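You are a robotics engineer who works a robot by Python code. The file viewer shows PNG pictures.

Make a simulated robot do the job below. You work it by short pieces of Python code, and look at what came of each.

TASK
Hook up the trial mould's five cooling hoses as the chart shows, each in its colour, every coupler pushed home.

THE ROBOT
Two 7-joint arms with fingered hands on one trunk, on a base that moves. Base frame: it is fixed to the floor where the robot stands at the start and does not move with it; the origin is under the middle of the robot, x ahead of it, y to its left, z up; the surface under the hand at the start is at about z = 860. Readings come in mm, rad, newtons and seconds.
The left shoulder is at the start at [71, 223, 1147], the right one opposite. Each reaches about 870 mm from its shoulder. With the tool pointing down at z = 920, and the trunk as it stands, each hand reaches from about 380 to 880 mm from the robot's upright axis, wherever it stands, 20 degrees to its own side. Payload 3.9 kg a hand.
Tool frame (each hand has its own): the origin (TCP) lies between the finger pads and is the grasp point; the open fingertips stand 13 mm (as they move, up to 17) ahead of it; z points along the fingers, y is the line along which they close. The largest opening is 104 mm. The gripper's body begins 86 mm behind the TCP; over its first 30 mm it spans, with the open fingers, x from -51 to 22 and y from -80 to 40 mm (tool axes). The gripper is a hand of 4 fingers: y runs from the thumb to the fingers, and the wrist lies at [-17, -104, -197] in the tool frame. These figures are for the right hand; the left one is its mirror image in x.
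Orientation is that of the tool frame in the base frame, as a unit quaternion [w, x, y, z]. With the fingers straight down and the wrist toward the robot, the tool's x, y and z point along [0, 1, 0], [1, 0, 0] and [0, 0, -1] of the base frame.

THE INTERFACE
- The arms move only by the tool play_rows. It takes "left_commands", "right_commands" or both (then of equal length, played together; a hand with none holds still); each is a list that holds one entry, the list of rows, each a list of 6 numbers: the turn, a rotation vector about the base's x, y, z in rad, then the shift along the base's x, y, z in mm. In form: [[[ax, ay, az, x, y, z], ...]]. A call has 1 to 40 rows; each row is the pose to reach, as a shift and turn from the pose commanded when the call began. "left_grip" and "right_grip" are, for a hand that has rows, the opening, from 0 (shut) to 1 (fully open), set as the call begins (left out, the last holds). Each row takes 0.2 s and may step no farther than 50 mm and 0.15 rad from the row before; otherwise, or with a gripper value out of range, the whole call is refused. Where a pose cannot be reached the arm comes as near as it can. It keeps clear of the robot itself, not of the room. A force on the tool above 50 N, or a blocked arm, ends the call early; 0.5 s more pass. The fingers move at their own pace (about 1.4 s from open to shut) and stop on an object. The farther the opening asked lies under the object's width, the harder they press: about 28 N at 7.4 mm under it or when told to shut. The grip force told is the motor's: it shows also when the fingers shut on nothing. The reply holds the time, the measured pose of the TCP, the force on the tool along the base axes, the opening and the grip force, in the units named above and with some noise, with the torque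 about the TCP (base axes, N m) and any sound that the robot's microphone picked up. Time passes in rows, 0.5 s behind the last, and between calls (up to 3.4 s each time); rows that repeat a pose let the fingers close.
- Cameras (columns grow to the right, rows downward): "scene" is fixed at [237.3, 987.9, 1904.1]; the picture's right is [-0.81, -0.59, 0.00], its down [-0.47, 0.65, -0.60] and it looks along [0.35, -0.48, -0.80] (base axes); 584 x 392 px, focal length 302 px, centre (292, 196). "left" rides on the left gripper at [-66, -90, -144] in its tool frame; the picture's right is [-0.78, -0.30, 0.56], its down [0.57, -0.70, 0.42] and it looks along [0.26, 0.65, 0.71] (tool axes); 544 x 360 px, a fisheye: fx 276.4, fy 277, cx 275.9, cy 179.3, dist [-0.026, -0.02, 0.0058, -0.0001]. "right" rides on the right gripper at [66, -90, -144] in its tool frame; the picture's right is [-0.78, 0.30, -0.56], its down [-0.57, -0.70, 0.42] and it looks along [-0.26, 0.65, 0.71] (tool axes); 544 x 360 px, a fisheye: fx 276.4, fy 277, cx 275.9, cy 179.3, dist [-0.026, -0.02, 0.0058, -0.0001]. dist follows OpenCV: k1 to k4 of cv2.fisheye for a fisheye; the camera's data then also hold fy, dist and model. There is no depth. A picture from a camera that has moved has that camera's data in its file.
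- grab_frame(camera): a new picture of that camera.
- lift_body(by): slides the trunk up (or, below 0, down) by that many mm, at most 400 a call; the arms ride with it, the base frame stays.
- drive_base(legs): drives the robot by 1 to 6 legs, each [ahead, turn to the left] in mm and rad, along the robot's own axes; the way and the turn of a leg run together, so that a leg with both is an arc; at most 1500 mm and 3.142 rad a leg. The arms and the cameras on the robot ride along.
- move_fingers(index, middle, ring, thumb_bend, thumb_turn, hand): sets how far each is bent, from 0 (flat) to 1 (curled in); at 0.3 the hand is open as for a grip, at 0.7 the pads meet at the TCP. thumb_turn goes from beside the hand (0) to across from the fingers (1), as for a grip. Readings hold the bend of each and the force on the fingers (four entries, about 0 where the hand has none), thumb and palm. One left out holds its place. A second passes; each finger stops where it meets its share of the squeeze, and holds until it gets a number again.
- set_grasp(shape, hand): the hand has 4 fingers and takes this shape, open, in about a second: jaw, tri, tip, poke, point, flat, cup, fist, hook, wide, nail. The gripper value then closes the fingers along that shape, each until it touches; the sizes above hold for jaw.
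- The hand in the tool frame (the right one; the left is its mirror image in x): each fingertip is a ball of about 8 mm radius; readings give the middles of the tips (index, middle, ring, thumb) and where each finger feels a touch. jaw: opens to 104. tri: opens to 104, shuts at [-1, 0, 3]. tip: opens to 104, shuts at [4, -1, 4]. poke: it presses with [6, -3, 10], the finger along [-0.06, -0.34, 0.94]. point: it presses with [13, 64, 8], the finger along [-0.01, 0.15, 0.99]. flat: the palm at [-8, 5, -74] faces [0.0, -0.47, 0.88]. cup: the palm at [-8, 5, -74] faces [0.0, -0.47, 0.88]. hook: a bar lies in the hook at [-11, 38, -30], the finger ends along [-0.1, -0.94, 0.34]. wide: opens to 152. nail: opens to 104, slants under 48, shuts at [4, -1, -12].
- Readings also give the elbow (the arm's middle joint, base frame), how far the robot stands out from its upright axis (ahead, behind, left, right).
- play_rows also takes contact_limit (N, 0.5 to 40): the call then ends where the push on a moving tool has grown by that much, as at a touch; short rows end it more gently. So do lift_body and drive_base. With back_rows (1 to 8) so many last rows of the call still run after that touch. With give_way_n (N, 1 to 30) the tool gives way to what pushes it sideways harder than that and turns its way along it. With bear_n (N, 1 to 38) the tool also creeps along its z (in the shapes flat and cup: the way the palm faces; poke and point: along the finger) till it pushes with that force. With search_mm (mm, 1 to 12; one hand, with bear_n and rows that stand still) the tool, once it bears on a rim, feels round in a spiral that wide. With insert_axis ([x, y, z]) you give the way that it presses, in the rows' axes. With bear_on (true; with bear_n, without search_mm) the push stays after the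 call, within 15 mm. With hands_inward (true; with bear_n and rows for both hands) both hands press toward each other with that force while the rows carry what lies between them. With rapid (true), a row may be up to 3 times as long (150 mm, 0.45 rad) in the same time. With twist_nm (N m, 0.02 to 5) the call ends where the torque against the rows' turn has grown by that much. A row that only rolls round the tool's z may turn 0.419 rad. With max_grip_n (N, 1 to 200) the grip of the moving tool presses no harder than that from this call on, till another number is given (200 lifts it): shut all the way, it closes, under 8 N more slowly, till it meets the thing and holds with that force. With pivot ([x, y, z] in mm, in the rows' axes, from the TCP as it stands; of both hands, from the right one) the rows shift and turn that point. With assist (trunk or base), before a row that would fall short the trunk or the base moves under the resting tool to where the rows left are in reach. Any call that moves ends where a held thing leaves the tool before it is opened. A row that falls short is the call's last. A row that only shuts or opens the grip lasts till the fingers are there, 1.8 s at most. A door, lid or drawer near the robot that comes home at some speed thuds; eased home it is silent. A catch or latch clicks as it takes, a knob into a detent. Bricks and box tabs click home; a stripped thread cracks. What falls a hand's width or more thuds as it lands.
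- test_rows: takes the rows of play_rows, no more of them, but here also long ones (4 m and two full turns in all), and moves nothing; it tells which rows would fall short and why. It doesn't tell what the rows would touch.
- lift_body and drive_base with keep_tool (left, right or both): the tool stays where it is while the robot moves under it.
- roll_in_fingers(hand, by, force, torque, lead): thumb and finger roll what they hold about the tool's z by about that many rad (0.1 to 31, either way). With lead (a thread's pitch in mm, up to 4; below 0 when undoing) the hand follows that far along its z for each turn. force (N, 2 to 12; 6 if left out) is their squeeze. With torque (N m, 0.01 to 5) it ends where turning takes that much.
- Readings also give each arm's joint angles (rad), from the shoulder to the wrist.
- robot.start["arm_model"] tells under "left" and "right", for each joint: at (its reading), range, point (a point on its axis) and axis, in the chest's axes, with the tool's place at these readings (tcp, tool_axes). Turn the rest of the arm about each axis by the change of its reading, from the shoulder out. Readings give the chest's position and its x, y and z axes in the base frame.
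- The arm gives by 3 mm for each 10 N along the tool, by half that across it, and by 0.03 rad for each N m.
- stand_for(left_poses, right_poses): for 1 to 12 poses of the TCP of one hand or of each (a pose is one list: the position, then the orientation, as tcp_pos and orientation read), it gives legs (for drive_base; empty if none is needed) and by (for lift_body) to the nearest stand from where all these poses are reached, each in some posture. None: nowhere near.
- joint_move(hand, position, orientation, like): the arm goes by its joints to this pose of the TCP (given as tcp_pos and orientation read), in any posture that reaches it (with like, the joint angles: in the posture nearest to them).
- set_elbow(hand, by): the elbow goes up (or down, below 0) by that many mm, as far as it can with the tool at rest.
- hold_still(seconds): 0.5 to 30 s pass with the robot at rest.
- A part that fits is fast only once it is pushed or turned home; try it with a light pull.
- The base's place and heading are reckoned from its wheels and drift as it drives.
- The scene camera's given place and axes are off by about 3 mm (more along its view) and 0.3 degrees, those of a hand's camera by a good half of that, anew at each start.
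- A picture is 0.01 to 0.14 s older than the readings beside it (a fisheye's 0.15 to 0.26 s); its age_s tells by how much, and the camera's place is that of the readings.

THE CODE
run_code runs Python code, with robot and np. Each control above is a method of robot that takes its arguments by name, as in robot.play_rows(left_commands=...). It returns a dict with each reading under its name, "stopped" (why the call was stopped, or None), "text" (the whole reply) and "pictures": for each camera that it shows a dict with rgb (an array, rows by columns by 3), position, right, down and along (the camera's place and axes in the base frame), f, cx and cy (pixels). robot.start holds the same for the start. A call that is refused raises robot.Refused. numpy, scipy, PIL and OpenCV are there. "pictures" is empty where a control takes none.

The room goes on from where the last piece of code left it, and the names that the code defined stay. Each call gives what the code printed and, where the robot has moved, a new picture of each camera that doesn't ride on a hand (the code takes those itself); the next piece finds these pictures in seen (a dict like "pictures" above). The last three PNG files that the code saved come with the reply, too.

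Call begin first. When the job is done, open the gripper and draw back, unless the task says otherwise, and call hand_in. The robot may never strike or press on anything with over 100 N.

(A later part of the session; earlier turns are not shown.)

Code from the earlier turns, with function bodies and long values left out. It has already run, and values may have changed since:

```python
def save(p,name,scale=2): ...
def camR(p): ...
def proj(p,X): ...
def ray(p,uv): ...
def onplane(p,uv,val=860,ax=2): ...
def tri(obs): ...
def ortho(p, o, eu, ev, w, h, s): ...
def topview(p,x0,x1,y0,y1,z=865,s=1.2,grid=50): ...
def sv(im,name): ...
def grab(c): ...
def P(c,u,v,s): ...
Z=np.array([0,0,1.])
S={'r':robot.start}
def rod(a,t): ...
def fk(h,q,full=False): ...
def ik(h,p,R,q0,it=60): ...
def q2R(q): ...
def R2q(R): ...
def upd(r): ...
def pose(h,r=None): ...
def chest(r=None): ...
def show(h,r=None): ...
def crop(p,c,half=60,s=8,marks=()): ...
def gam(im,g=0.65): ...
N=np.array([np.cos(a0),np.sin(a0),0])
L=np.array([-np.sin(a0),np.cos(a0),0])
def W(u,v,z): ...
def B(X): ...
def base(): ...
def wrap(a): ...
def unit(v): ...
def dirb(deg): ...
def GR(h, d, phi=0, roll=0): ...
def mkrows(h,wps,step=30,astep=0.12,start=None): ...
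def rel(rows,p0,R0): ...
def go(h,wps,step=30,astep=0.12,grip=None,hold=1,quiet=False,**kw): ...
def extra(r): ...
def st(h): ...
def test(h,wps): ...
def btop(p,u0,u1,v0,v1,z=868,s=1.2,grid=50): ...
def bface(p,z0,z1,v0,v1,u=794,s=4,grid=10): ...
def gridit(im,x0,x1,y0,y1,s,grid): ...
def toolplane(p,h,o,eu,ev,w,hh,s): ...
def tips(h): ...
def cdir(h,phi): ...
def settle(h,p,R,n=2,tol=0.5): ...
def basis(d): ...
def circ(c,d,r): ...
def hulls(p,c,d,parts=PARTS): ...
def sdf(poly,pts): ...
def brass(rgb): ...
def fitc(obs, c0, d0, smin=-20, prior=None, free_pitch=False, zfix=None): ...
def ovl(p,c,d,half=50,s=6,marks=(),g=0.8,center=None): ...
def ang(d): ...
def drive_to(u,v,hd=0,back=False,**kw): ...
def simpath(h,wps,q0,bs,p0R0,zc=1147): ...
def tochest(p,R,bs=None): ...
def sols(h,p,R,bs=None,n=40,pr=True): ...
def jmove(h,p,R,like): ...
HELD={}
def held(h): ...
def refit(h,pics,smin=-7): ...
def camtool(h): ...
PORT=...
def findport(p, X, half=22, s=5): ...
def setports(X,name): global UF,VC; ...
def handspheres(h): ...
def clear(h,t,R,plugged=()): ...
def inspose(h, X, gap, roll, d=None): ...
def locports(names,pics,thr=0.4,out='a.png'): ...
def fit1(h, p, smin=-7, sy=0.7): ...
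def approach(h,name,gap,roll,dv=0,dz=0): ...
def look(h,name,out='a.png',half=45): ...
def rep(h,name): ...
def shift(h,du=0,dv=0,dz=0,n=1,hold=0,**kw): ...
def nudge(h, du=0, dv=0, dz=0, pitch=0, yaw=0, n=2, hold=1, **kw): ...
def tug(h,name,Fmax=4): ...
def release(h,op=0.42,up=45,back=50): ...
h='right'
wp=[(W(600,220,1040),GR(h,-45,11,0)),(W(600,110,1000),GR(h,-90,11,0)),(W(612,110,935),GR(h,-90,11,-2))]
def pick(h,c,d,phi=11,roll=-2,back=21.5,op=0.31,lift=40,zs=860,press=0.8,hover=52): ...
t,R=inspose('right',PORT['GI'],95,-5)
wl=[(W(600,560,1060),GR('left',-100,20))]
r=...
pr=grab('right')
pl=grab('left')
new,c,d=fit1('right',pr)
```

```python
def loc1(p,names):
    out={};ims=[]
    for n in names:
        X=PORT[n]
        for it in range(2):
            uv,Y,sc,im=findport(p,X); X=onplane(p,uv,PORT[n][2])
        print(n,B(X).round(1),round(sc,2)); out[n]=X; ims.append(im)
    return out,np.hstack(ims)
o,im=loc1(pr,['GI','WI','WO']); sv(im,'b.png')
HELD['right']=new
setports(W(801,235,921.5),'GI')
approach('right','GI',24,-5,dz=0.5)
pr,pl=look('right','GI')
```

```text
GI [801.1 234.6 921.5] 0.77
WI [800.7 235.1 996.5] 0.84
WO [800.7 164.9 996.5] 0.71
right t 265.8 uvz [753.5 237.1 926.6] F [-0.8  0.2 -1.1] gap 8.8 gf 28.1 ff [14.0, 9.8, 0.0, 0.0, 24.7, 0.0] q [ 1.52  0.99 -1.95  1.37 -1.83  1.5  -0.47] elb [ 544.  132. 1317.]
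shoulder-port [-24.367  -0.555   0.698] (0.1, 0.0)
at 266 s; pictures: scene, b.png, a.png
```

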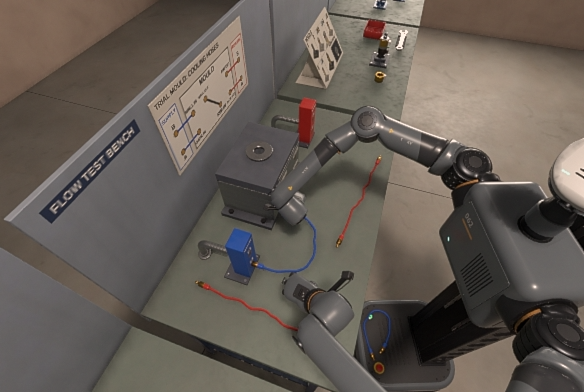

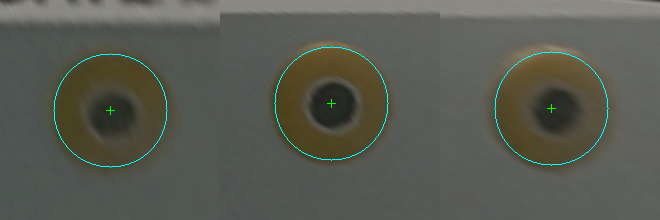

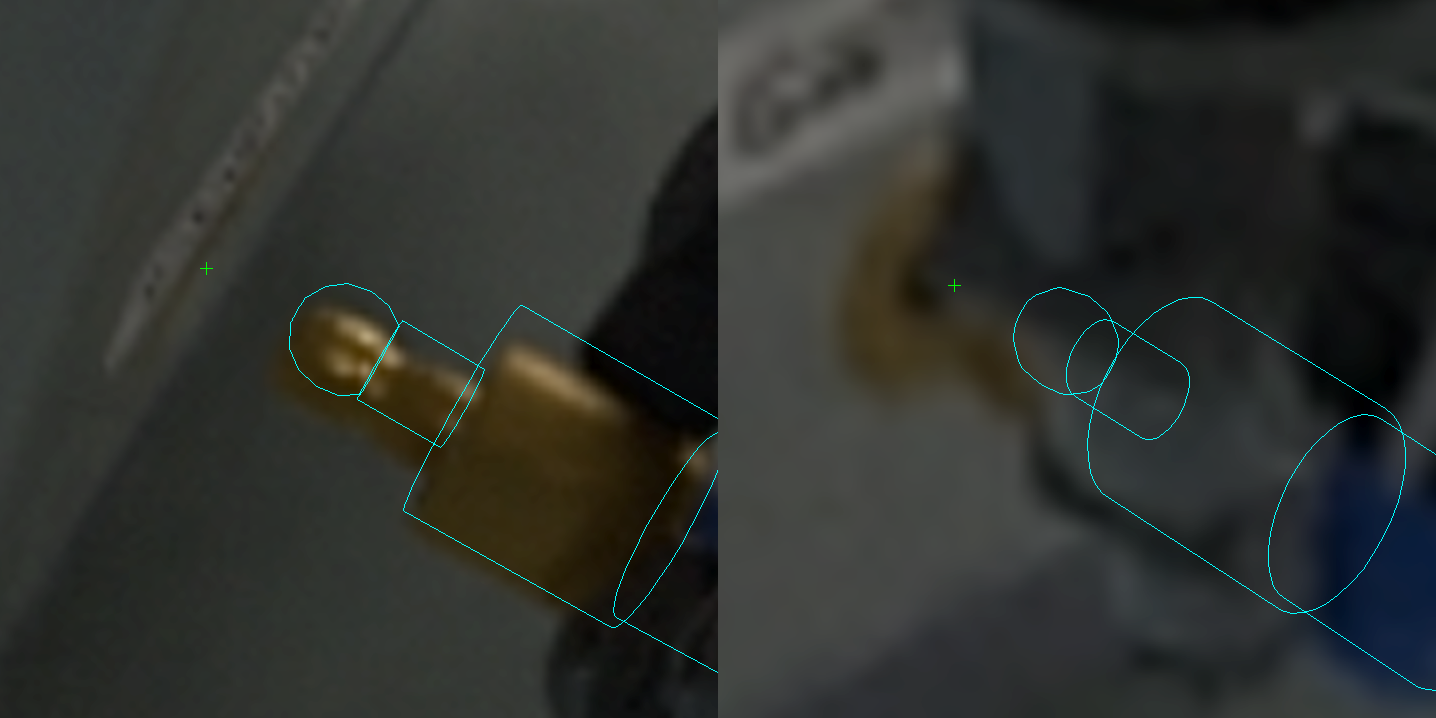

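```python
def sync(s=0.5): return upd(robot.hold_still(seconds=s))
for i in range(3):
    sync(); rep('right','GI')
p=camtool('right'); new,c,d=fit1('right',p); sv(ovl(p,c,d,45,6),'b.png')
```

```text
stop: None
  shoulder-port [-24.2  -0.4   0.7] (0.1, 0.0) F [ 0.3  0.2 -0.4] T [ 0.01 -0.03 -0.01] gap 8.8 gf 27.5 [14.2, 9.7, 0.1, 0.0, 24.9, 0.0] [[8.1, 7.3, 6.0], [-10.1, 7.4, 2.9], None, [0.0, -9.3, 3.7]]
stop: None
  shoulder-port [-24.2  -0.5   0.7] (0.1, 0.0) F [ 0.  -0.2 -0.7] T [-0.03 -0.04  0.  ] gap 8.8 gf 28.3 [14.3, 9.4, 0.0, 0.1, 24.9, 0.0] [[8.0, 8.4, 5.7], [-11.6, 7.4, 2.8], None, [0.1, -8.6, 3.7]]
stop: None
  shoulder-port [-24.2  -0.5   0.7] (0.1, 0.0) F [-0.3 -0.1 -0.5] T [0.02 0.   0.01] gap 8.8 gf 27.9 [14.3, 9.5, 0.0, 0.1, 25.0, 0.0] [[7.5, 7.4, 6.1], [-11.2, 7.5, 3.2], None, [-0.2, -9.1, 4.1]]
right [  67.19  -90.48 -145.24] [[-0.7746, 0.2959, -0.5589], [-0.5735, -0.7011, 0.4237], [-0.2664, 0.6488, 0.7128]] 0.229 ['stopped', 'text', 'taken', 'pictures']
held (array([21.348,  1.554,  9.646]), array([0.981, 0.022, 0.195])) 0.1 world [776.424 235.963 921.192] (0.9, -0.5)
at 267 s; pictures: scene, b.png
```

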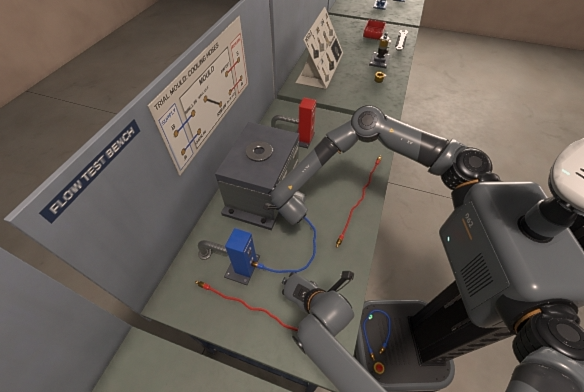

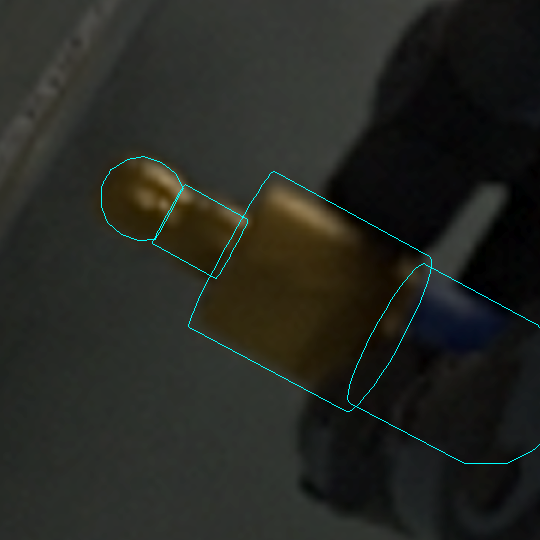

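```python
HELD['right']=new
def Fm(h): return B(S['r'].get(h+'_mean force',S['r'][h+'_ft_force']))
def enter(h,name):
    c,d=held(h); e=B(c+11*d-PORT[name]); print('nose error',e.round(1))
    shift(h,2,-e[1],-e[2],2,1); rep(h,name)
    g=-B(held(h)[0]-PORT[name])[0]
    r=shift(h,g-2,0,0,int(g),contact_limit=4); rep(h,name)
    if B(held(h)[0]-PORT[name])[0]<-8:
        r=upd(robot.play_rows(**{h+'_commands':[[[0]*6]*10]},bear_n=10,search_mm=4,insert_axis=[float(x) for x in N])); rep(h,name)
    return B(held(h)[0]-PORT[name])[0]>-8
def pushhome(h,name,Fmax=30):
    for i in range(14):
        y,pt=ang(held(h)[1]); F=Fm(h)
        r=nudge(h,2.5 if abs(pt)<2 else 0.5,np.clip(F[1]*0.15,-0.5,0.5),np.clip((F[2]+0.5)*0.15,-0.5,0.5),float(np.clip(-pt+0.4,-3,3.5)),float(np.clip(-y*0.6,-1,1)),n=2,hold=2); rep(h,name)
        if 'snap' in r['text']: return True
        if r['stopped'] or Fm(h)[0]<-Fmax or B(held(h)[0]-PORT[name])[0]>3: return False
ok=enter('right','GI'); print(ok)
if ok: ok=pushhome('right','GI'); print('snap',ok)
pr,pl=look('right','GI')
```

```text
nose error [-13.6   1.1  -0.4]
stop: None
  shoulder-port [-23.2  -0.1   1.7] (0.9, -0.5) F [ 0.2 -0.3  0. ] T [ 0.    0.   -0.01] gap 8.8 gf 27.6 [14.2, 9.5, 0.1, 0.1, 24.9, 0.0] [[7.5, 7.5, 5.9], [-10.6, 7.1, 3.1], None, [-0.3, -8.8, 3.6]]
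stop: stopped in row 16 (right hand): the force on the tool changed by as much as was asked; the commanded pose now lies on the row's line, as far along as the tool got
  shoulder-port [-11.   -0.5   1.5] (0.8, -0.5) F [-2.5 -0.6 -0.7] T [-0.02  0.07 -0.05] gap 9.8 gf 27.7 [15.1, 8.5, 0.1, 0.0, 25.5, 0.1] [[8.4, 8.6, 5.6], [-10.7, 6.1, 3.4], None, [0.6, -9.4, 3.9]]
  >> stopped in row 16 (right hand): the force on the tool changed by as much as was asked; the commanded pose now lies on the row's line, as far along as the tool got
stop: stopped in row 10 (right hand): it sank and bears again, or is held from two sides; the commanded pose is now the measured one
  shoulder-port [-5.3  0.3  0.1] (0.9, -0.4) F [-5.2 -0.5  0.2] T [ 0.   -0.02  0.  ] gap 9.0 gf 27.8 [16.1, 8.9, 0.1, 0.0, 26.0, 0.0] [[7.7, 7.0, 4.9], [-11.5, 6.3, 2.2], None, [0.8, -8.3, 3.1]]
  >> the right tool went since the first touch: [4.6, 1.2, -0.6]
  >> stopped in row 10 (right hand): it sank and bears again, or is held from two sides; the commanded pose is now the measured one
True
stop: None
  shoulder-port [-5.   0.1 -0.2] (0.3, 0.1) F [-6.1 -0.3  1.3] T [0.02 0.02 0.  ] gap 9.0 gf 27.8 [16.6, 9.3, 0.0, 0.0, 27.0, 0.1] [[7.7, 8.6, 5.2], [-11.3, 5.7, 2.4], None, [1.6, -8.9, 4.4]]
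stop: None
  shoulder-port [-4.2 -0.9  0.5] (0.4, 0.2) F [-10.4  -0.8   1. ] T [0.02 0.   0.01] gap 9.0 gf 27.9 [16.1, 10.1, 0.0, 0.0, 27.4, 0.0] [[8.3, 8.6, 5.3], [-11.0, 6.1, 2.8], None, [0.3, -9.6, 4.1]]
stop: None
  shoulder-port [-3.5 -1.8  0.8] (-0.1, 0.4) F [-14.8  -1.   -0.2] T [-0.02  0.08  0.02] gap 8.9 gf 27.8 [15.5, 10.9, 0.0, 0.0, 27.4, 0.0] [[8.1, 7.9, 4.6], [-10.5, 7.2, 2.7], None, [-0.6, -9.1, 4.0]]
stop: None
  shoulder-port [-2.3 -1.3  0.7] (-0.1, 0.3) F [-17.6  -0.3  -0.2] T [-0.    0.02  0.03] gap 8.9 gf 27.8 [15.1, 10.8, 0.0, 0.0, 27.8, 0.0] [[7.9, 8.7, 4.6], [-11.4, 6.6, 2.7], None, [0.8, -10.4, 4.1]]
stop: None
  shoulder-port [ 1.  -1.1  0.5] (-0.1, 0.3) F [-16.5  -1.3  -0.3] T [-0.    0.06  0.04] gap 9.0 gf 27.6 [15.0, 10.7, 0.1, 0.0, 27.1, 0.1] [[7.3, 8.0, 4.7], [-11.5, 7.9, 3.5], None, [0.9, -9.3, 4.0]]
  >> heard: snap
snap True
at 283 s; pictures: scene, a.png
```

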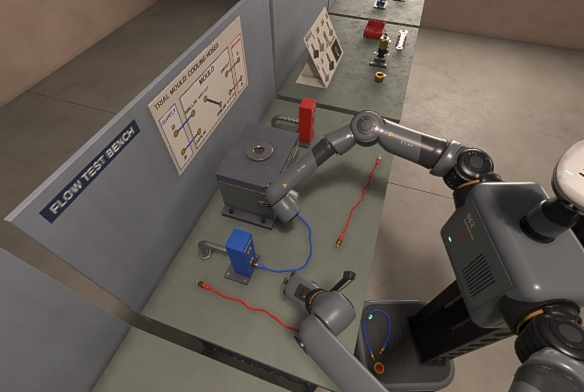

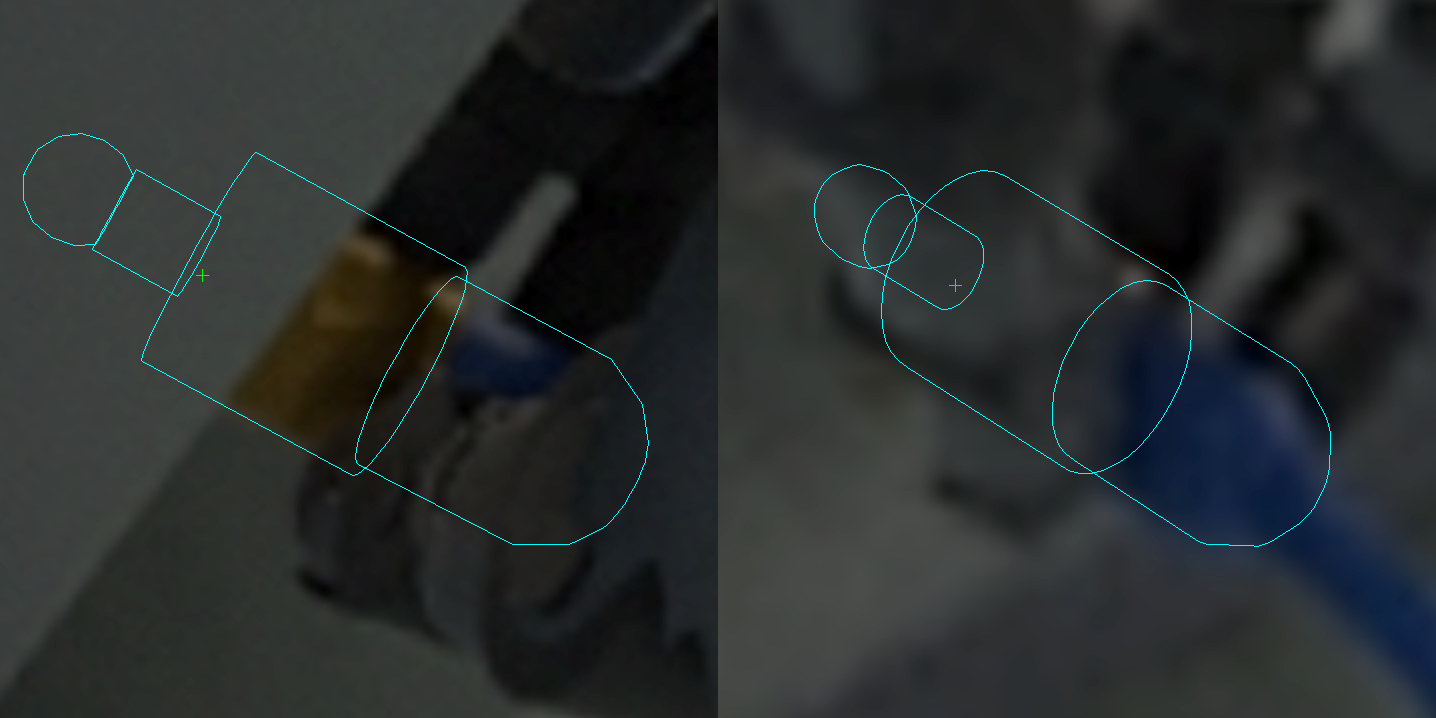

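```python
def seat(h,name):
    o='left' if h=='right' else 'right'; X=PORT[name]; p=grab(h);q=grab(o)
    sv(np.hstack([gam(crop(p,X-12*N,45,8)),gam(crop(q,X-12*N,30,12))]),'a.png'); save(p,'b.png'); sv(btop(grab('scene'),380,900,-420,760,868,1.2),'c.png')
if tug('right','GI'): release('right',back=70)
seat('right','GI')
```

```text
stop: None
  shoulder-port [ 0.8 -2.5  1.2] (0.1, 0.3) F [-8.4 -1.   0. ] T [-0.05 -0.03  0.12] gap 9.1 gf 28.5 [14.8, 9.8, 0.0, 0.1, 25.9, 0.0] [[7.8, 8.3, 5.7], [-10.8, 6.2, 3.0], None, [0.5, -9.0, 3.8]]
stop: None
  shoulder-port [-0.8 -0.3 -0.1] (-0.0, -0.1) F [ 0.6 -0.9 -1.8] T [0.   0.   0.13] gap 9.1 gf 27.7 [14.0, 9.3, 0.0, 0.0, 24.3, 0.0] [[8.0, 9.1, 4.5], [-11.1, 5.7, 2.6], None, [2.3, -9.3, 4.0]]
stop: None
  shoulder-port [-0.5 -1.5  1.4] (0.2, -0.1) F [ 2.9 -0.4 -0.4] T [-0.04 -0.03  0.12] gap 9.1 gf 28.0 [14.5, 8.7, 0.1, 0.1, 24.1, 0.0] [[7.5, 8.5, 4.8], [-10.6, 6.1, 3.2], None, [2.6, -9.0, 3.6]]
stop: None
  shoulder-port [-0.7 -1.5  1.6] (0.2, -0.0) F [ 4.6  0.1 -0.5] T [-0.   -0.04  0.15] gap 9.1 gf 27.8 [14.4, 8.9, 0.1, 0.0, 24.0, 0.1] [[8.2, 7.9, 4.9], [-10.8, 5.6, 3.0], None, [1.4, -9.2, 3.8]]
right t 293.8 uvz [707.1 236.6 972. ] F [-0.1 -0.1  0.5] gap 44.1 gf 0.1 ff [0.0, 0.1, 0.1, 0.0, 0.0, 0.0] q [ 1.6   1.13 -1.93  1.63 -1.82  1.61 -0.36] elb [ 531.  103. 1349.]
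at 294 s; pictures: scene, a.png, b.png, c.png
```

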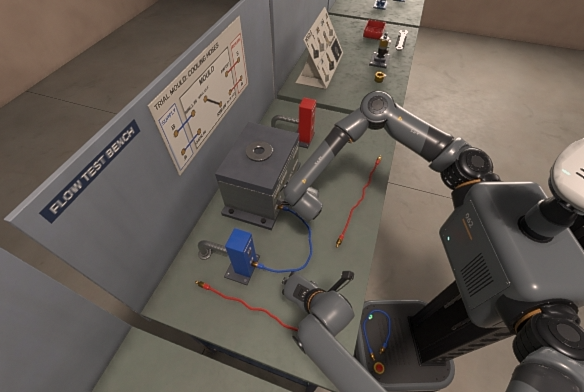

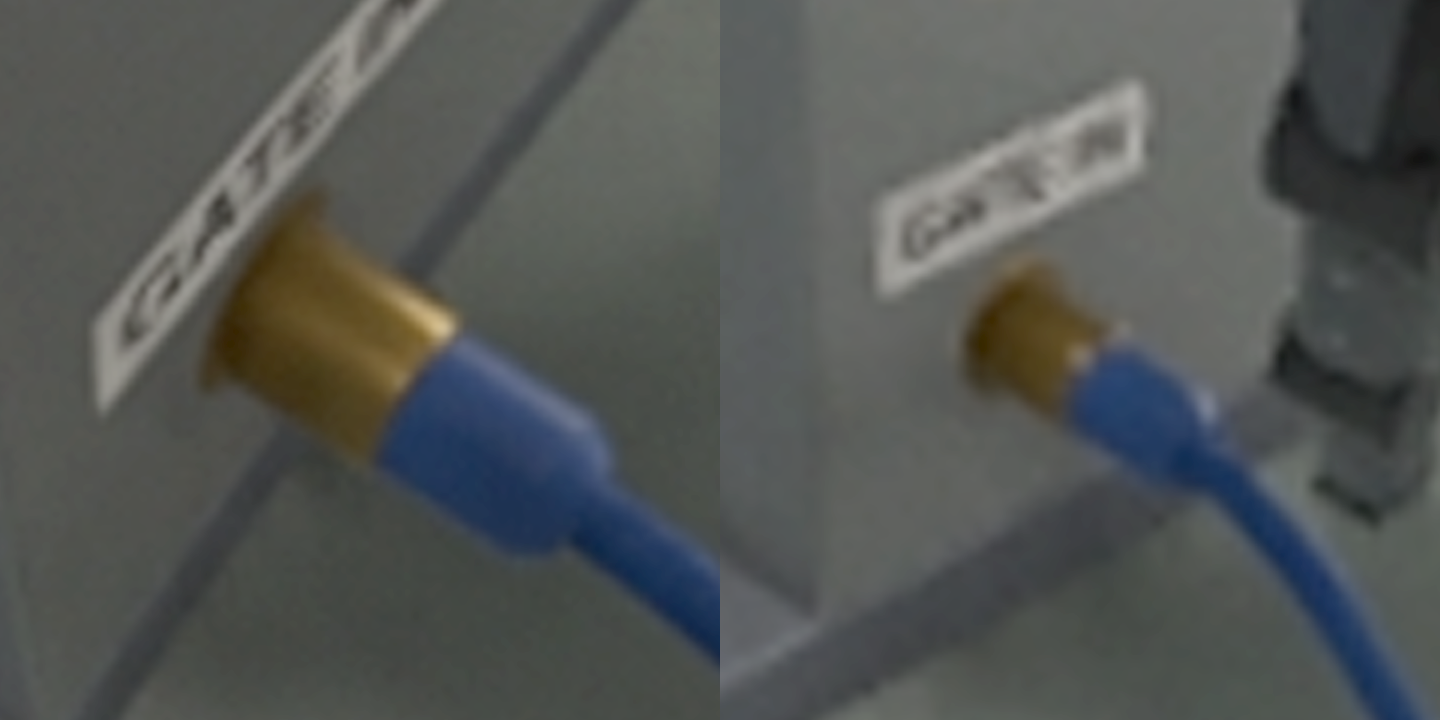

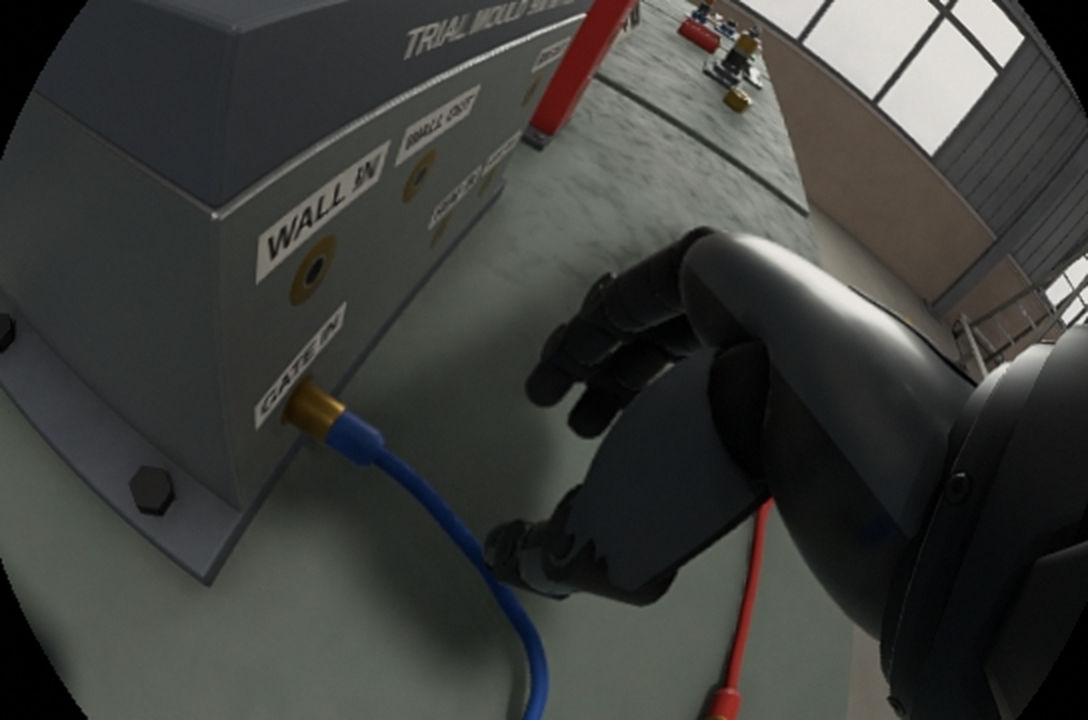

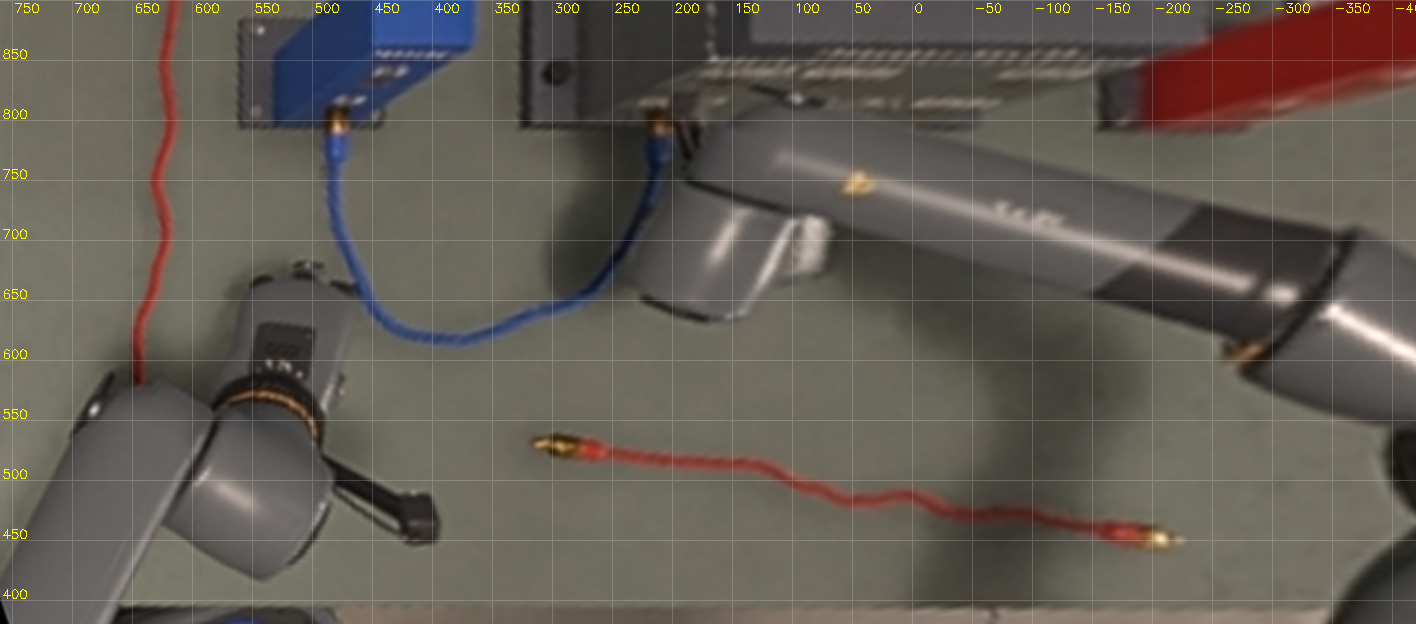

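```python
r=go('right',[(W(620,250,1100),GR('right',20,11,0)),(W(560,300,1200),GR('right',70,11,0))],step=25)
r=go('left',[(W(540,680,1200),GR('left',-60,11))])
r=drive_to(*B([*base()[:2],0])[:2],0,contact_limit=20)
r=upd(robot.drive_base(legs=[[-480,0]],contact_limit=20)); extra(r); b=base(); print(B([b[0],b[1],0])); st('left'); st('right')
Ps=grab('scene'); sv(gam(crop(Ps,W(-250,374,250),60,9),0.6),'a.png')
```

```text
right t 297.3 uvz [ 558.5  301.7 1201.3] F [-0.   0.3  0.7] gap 44.1 gf 0.0 ff [0.0, 0.0, 0.0, 0.0, 0.0, 0.0] q [ 2.09  1.9  -1.64  2.46 -1.7   1.51 -1.43] elb [ 371.  -47. 1400.]
left t 299.4 uvz [ 542.4  679.1 1199.1] F [ 0.2 -0.5  0.3] gap 29.8 gf 0.1 ff [0.0, 0.0, 0.1, 0.0, 0.0, 0.0] q [ 2.03  1.52 -1.72  2.08 -1.65  1.07 -1.86] elb [ 147.  865. 1430.]
base [102.5 376.4   0. ] -0.1 None
[-372.531  370.649    0.   ]
left t 312.6 uvz [ 137.9  515.6 1198. ] F [ 0.9 -0.2 -0.1] gap 29.8 gf 0.1 ff [0.0, 0.0, 0.0, 0.0, 0.0, 0.0] q [ 2.02  1.52 -1.72  2.08 -1.65  1.07 -1.86] elb [-176.  826. 1430.]
right t 312.6 uvz [  31.6  153.5 1199.4] F [-1.  -1.2 -0.2] gap 44.1 gf 0.1 ff [0.1, 0.0, 0.0, 0.1, 0.1, 0.0] q [ 2.09  1.9  -1.64  2.47 -1.7   1.5  -1.42] elb [-259. -113. 1398.]
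at 313 s; pictures: scene, a.png
```

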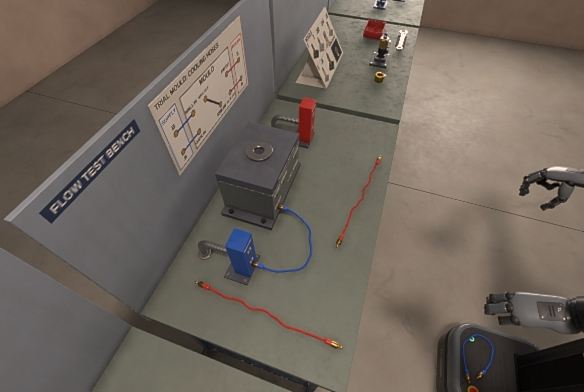

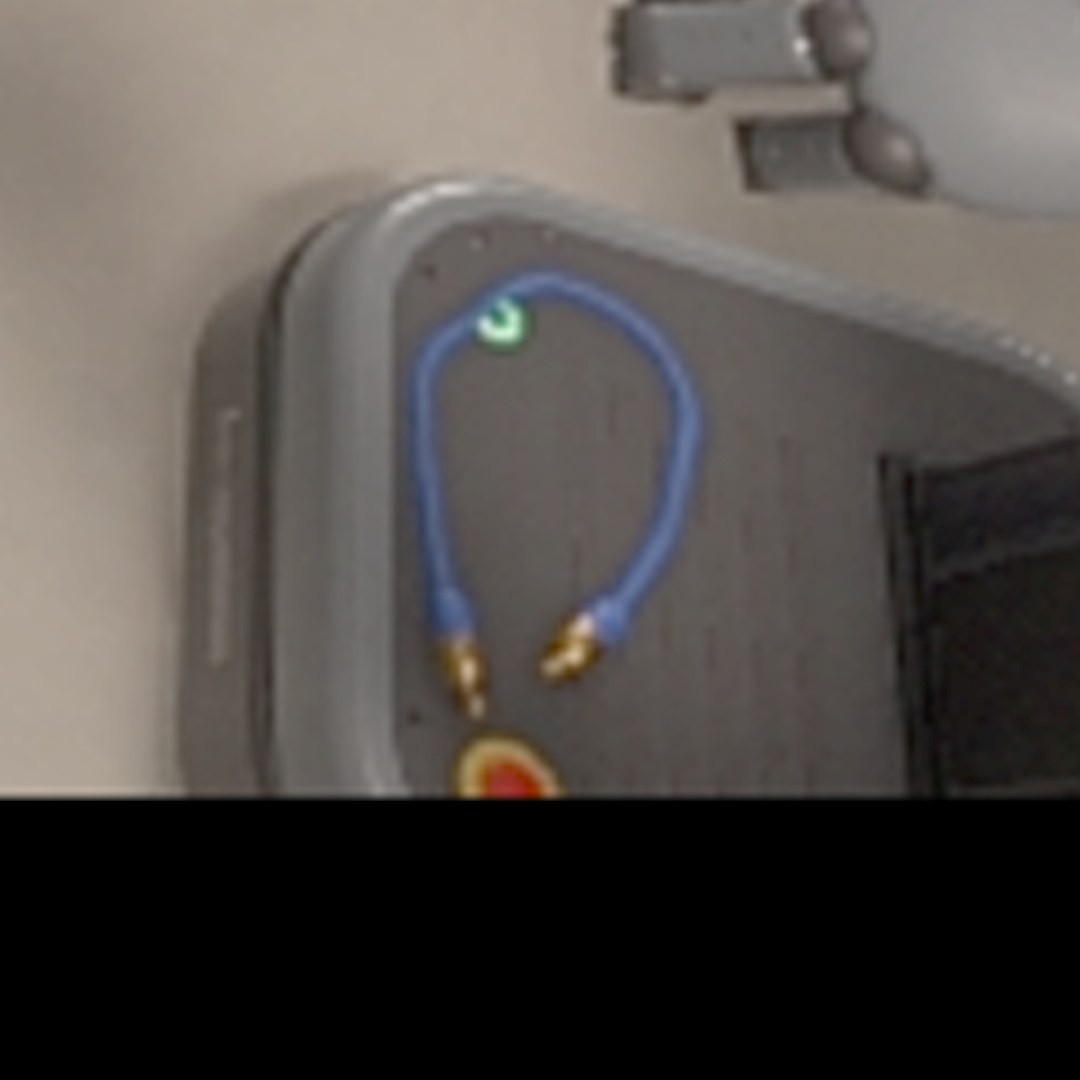

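```python
ub,vb=B([*base()[:2],0])[:2]
h='left'
wp=[(W(ub+430,vb+150,1050),GR(h,0,8,0)),(W(ub+380,vb+100,950),GR(h,85,8,0))]
simpath(h,wp,S['r']['left_joint angles'],(ub,vb,0),pose(h),S['r']['chest position'][2]); 
r=go('right',[(W(ub+450,vb-300,1200),GR('right',60,11,0))])
if 'every row' in test(h,wp)['text']:
    r=go(h,wp,hold=2)
    r=upd(robot.lift_body(by=-380)); st(h); extra(r); sync()
    d1=grab('left'); save(d1,'a.png'); print(S['r']['chest position'])
```

```text
[  57.  521. 1050.] err 0.0 margin 0.32 [ 1.95  0.92 -1.93  2.   -1.55  1.63 -0.19]
[  7. 471. 950.] err 0.0 margin 0.37 [ 1.49  0.78 -1.82  1.6  -1.05  1.51  0.89]
right t 314.0 uvz [  77.7   71.  1200.2] F [0.2 0.  0.3] gap 44.1 gf 0.2 ff [0.0, 0.0, 0.0, 0.0, 0.0, 0.0] q [ 1.97  2.12 -1.69  2.28 -1.7   1.24 -1.96] elb [-317. -120. 1366.]
every row is in reach
left fingertips at the last pose, as now bent (base frame): [[-157.0, 456.0, 949.0], [-153.0, 437.0, 946.0], [-118.0, 417.0, 1001.0], [-109.0, 457.0, 948.0]]
left t 320.1 uvz [  7.  471.3 949.3] F [ 0.1 -0.5  0.1] gap 29.8 gf 0.1 ff [0.1, 0.0, 0.1, 0.0, 0.1, 0.0] q [ 1.52  0.76 -1.84  1.58 -1.01  1.51  0.88] elb [ -14.  698. 1297.]
left t 325.3 uvz [  7.5 472.2 569.9] F [-0.4  0.  -0.5] gap 29.8 gf 0.0 ff [0.1, 0.1, 0.0, 0.1, 0.1, 0.0] q [ 1.53  0.76 -1.85  1.59 -1.    1.51  0.88] elb [-17. 702. 918.]
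[-467.4, 244.5, 886.3]
at 326 s; pictures: scene, a.png
```

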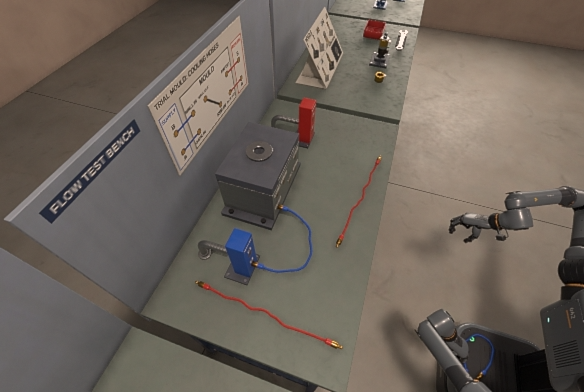

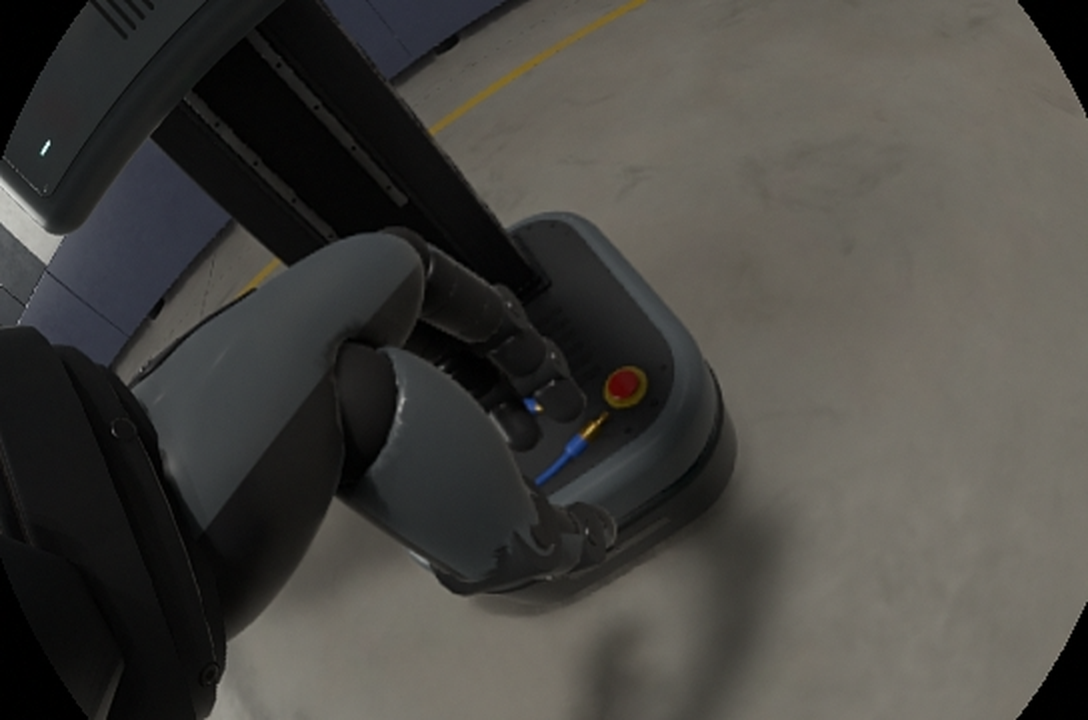

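```python
r=go(h,[(W(ub+330,vb-60,480),GR(h,88,8,0))],step=20); sync(); d2=grab(h); save(d2,'a.png')
r=go(h,[(W(ub+230,vb-30,400),GR(h,88,8,0))],step=15,contact_limit=5); sync(); d3=grab(h); save(d3,'b.png')
```

```text
left t 328.4 uvz [-41.7 310.7 480.1] F [ 0.2  0.  -0.4] gap 29.8 gf 0.0 ff [0.0, 0.1, 0.0, 0.0, 0.1, 0.1] q [ 1.41  0.21 -1.84  1.21 -0.98  1.37  1.06] elb [ -6. 560. 834.]
left t 334.6 uvz [-144.   341.1  400.1] F [1.  0.8 0.1] gap 29.8 gf 0.1 ff [0.0, 0.0, 0.1, 0.0, 0.0, 0.0] q [ 1.26  0.2  -1.98  1.38 -1.11  1.13  1.2 ] elb [-15. 570. 791.]
at 335 s; pictures: scene, a.png, b.png
```

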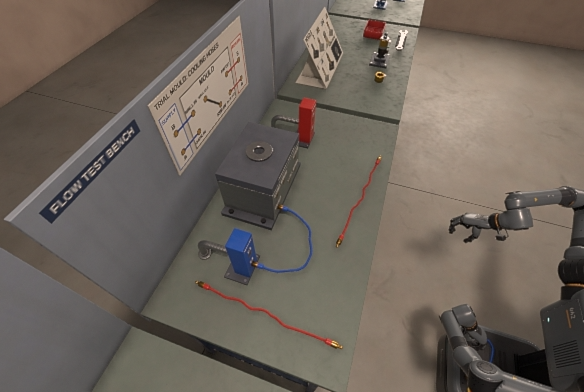

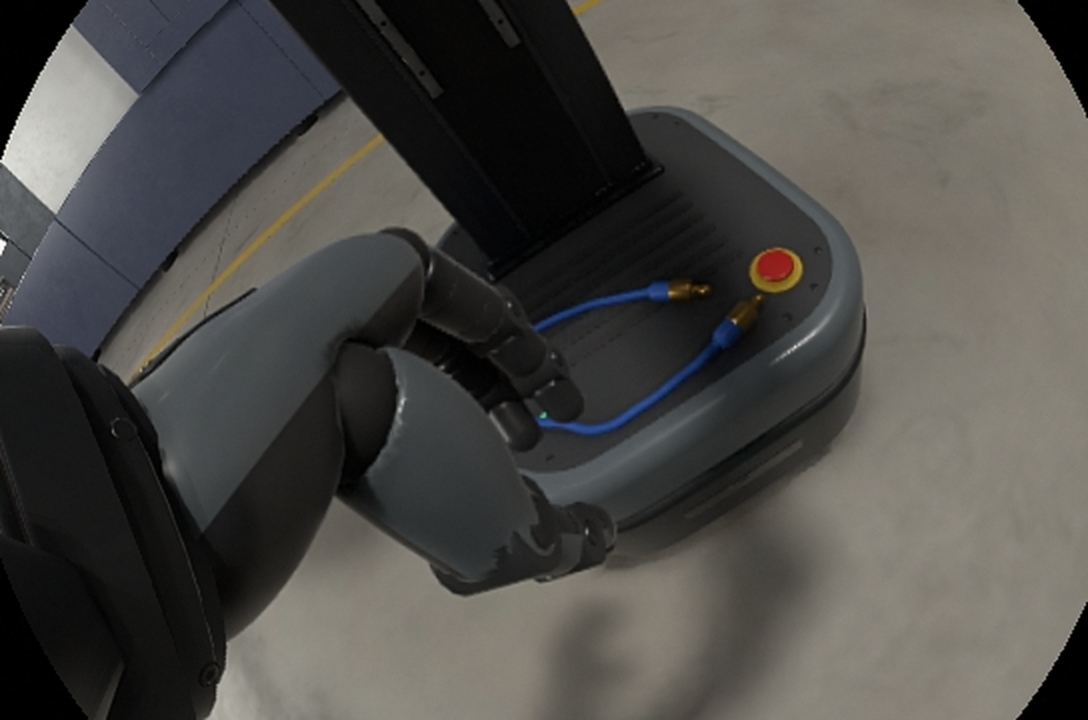

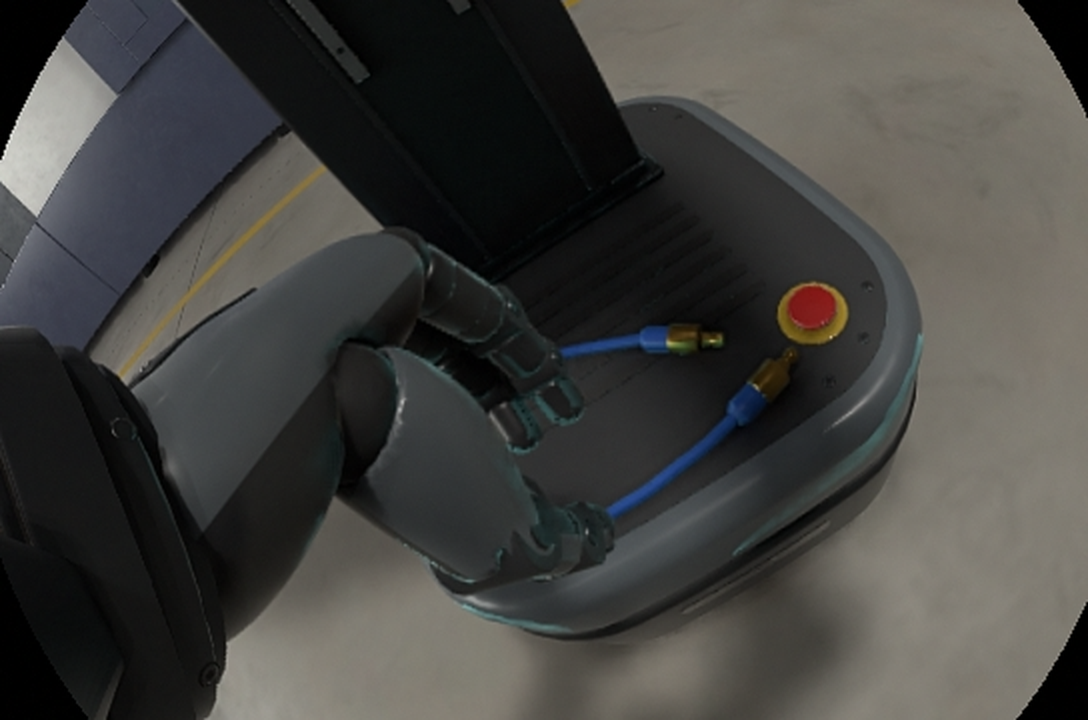

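```python
def px(u,v,s=2): return (u/s-0.5+0.5/s,v/s-0.5+0.5/s)
O=np.array([ub,vb,0])
Xe,e=tri([(d1,px(623,383)),(d2,px(773,265)),(d3,px(812,306))]); print('estop',B(Xe)-O,e)
XA,e=tri([(d1,px(598,422)),(d2,px(750,307)),(d3,px(781,367))]); print('A',B(XA)-O,e)
XB,e=tri([(d2,px(692,290)),(d3,px(699,338))]); print('B',B(XB)-O,e)
cA,dA,e=fitc([d1,d2,d3],XA,dirb(100),-20,free_pitch=True); print(B(cA)-O,ang(dA),e)
cB,dB,e=fitc([d2,d3],XB,dirb(55),-20,free_pitch=True); print(B(cB)-O,ang(dB),e)
sv(np.hstack([ovl(d3,cA,dA,40,7),ovl(d3,cB,dB,40,7)]),'a.png')
for c_,d_ in [(cA,dA),(cB,dB)]:
    dd=unit(d_*[1,1,0]); t=c_-21*dd+4*Z
    test(h,[(t+60*Z,GR(h,dd,8,-1)),(t,None)])
```

```text
estop [141.638 123.423 259.832] [0.9256990041392945, 1.4549089835358366, 1.8005536327810159]
A [166.653  81.234 263.089] [1.2372313501388783, 1.1310414948582748, 1.7929449326065314]
B [124.896  49.529 271.961] [0.40104622898681397, 0.4010462289869195]
[169.546  82.595 268.754] (101.4, 14.5) 0.3131621531525878
[108.51   54.829 248.888] (43.7, 9.3) 0.14933547745442227
every row is in reach
left fingertips at the last pose, as now bent (base frame): [[-343.0, 350.0, 271.0], [-333.0, 333.0, 268.0], [-293.0, 324.0, 322.0], [-297.0, 365.0, 270.0]]
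left hand would fall short: row 3 (row 3: the arm would meet the robot's body; short by 16.0 mm and 0.0 rad; no clear posture reaches the last pose from here; it does with the base -200.0 mm ahead and 0.0 to the left; with assist the robot looks for a place from which the rows are in reach)
left fingertips at the last pose, as now bent (base frame): [[-404.0, 328.0, 251.0], [-414.0, 311.0, 248.0], [-400.0, 272.0, 302.0], [-367.0, 297.0, 250.0]]
at 335 s; pictures: scene, a.png
```

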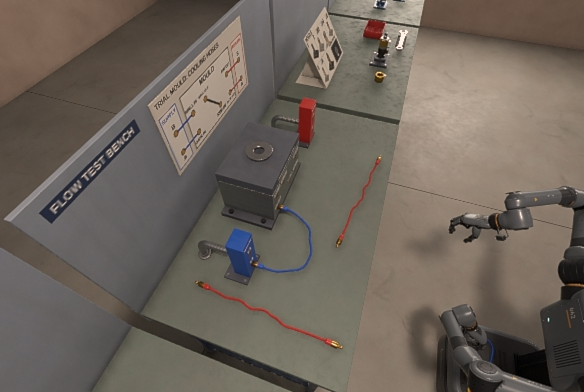

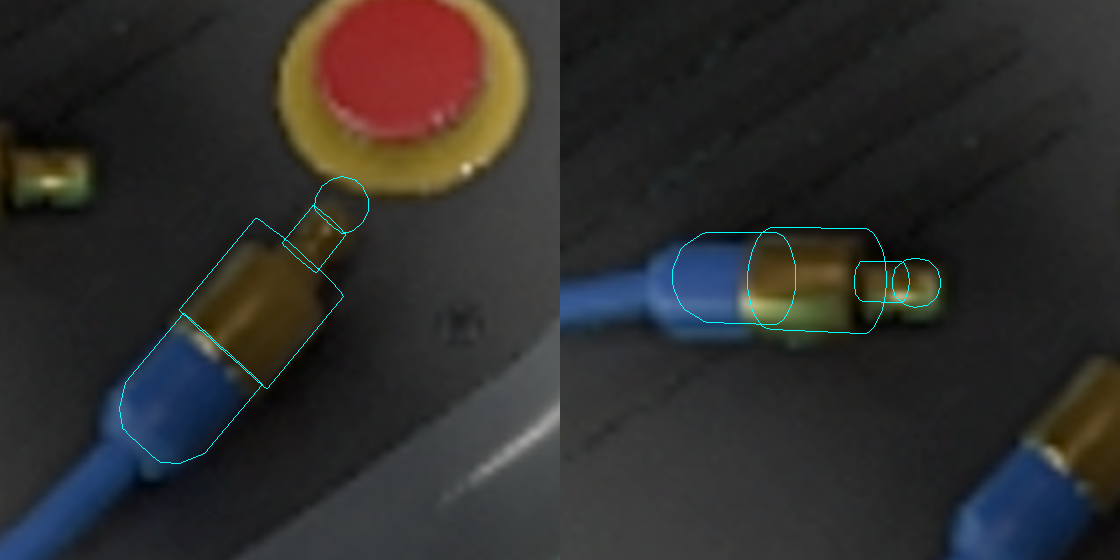

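```python
r=go(h,[(W(ub+190,vb+30,335),GR(h,98,8,0))],step=10,contact_limit=4); sync(); d4=grab(h)
def blue(rgb):
    f=np.asarray(rgb).astype(float); return np.clip(((f[...,2]-f[...,0])/(f.sum(-1)+40)-0.03)/0.15,0,1)
sc=[]
for z in np.arange(250,280,2.):
    ms=[]
    for p in [d1,d2,d3,d4]:
        im=ortho(p,W(ub+195,vb+90,z),-L,-N,80,45,3); ms.append(blue(im)-brass(im))
    sc.append((z,[round(float(np.mean((ms[i]-ms[3])**2)),4) for i in range(3)]))
for s_ in sc: print(s_)
sv(np.hstack([gam(btop(p,ub+90,ub+220,vb+0,vb+150,265,3.5,20)) for p in [d2,d3,d4]]),'a.png'); save(d4,'b.png')
```

```text
left t 339.5 uvz [-182.7  399.1  335.6] F [-0.7 -0.9 -0.1] gap 29.8 gf 0.0 ff [0.0, 0.0, 0.1, 0.0, 0.0, 0.0] q [ 1.11  0.33 -2.09  1.43 -1.18  0.92  1.24] elb [-35. 623. 758.]
(np.float64(250.0), [0.1447, 0.1971, 0.1394])
(np.float64(252.0), [0.1373, 0.1818, 0.1279])
(np.float64(254.0), [0.1265, 0.1655, 0.1168])
(np.float64(256.0), [0.1159, 0.1496, 0.1057])
(np.float64(258.0), [0.1073, 0.1353, 0.0951])
(np.float64(260.0), [0.1009, 0.1222, 0.0847])
(np.float64(262.0), [0.097, 0.1102, 0.0752])
(np.float64(264.0), [0.0951, 0.0999, 0.0669])
(np.float64(266.0), [0.0953, 0.0935, 0.062])
(np.float64(268.0), [0.0968, 0.092, 0.0609])
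(np.float64(270.0), [0.0996, 0.0959, 0.0637])
(np.float64(272.0), [0.1016, 0.1029, 0.07])
(np.float64(274.0), [0.1016, 0.1113, 0.0789])
(np.float64(276.0), [0.1001, 0.12, 0.0887])
(np.float64(278.0), [0.0974, 0.1278, 0.0989])
at 340 s; pictures: scene, a.png, b.png
```

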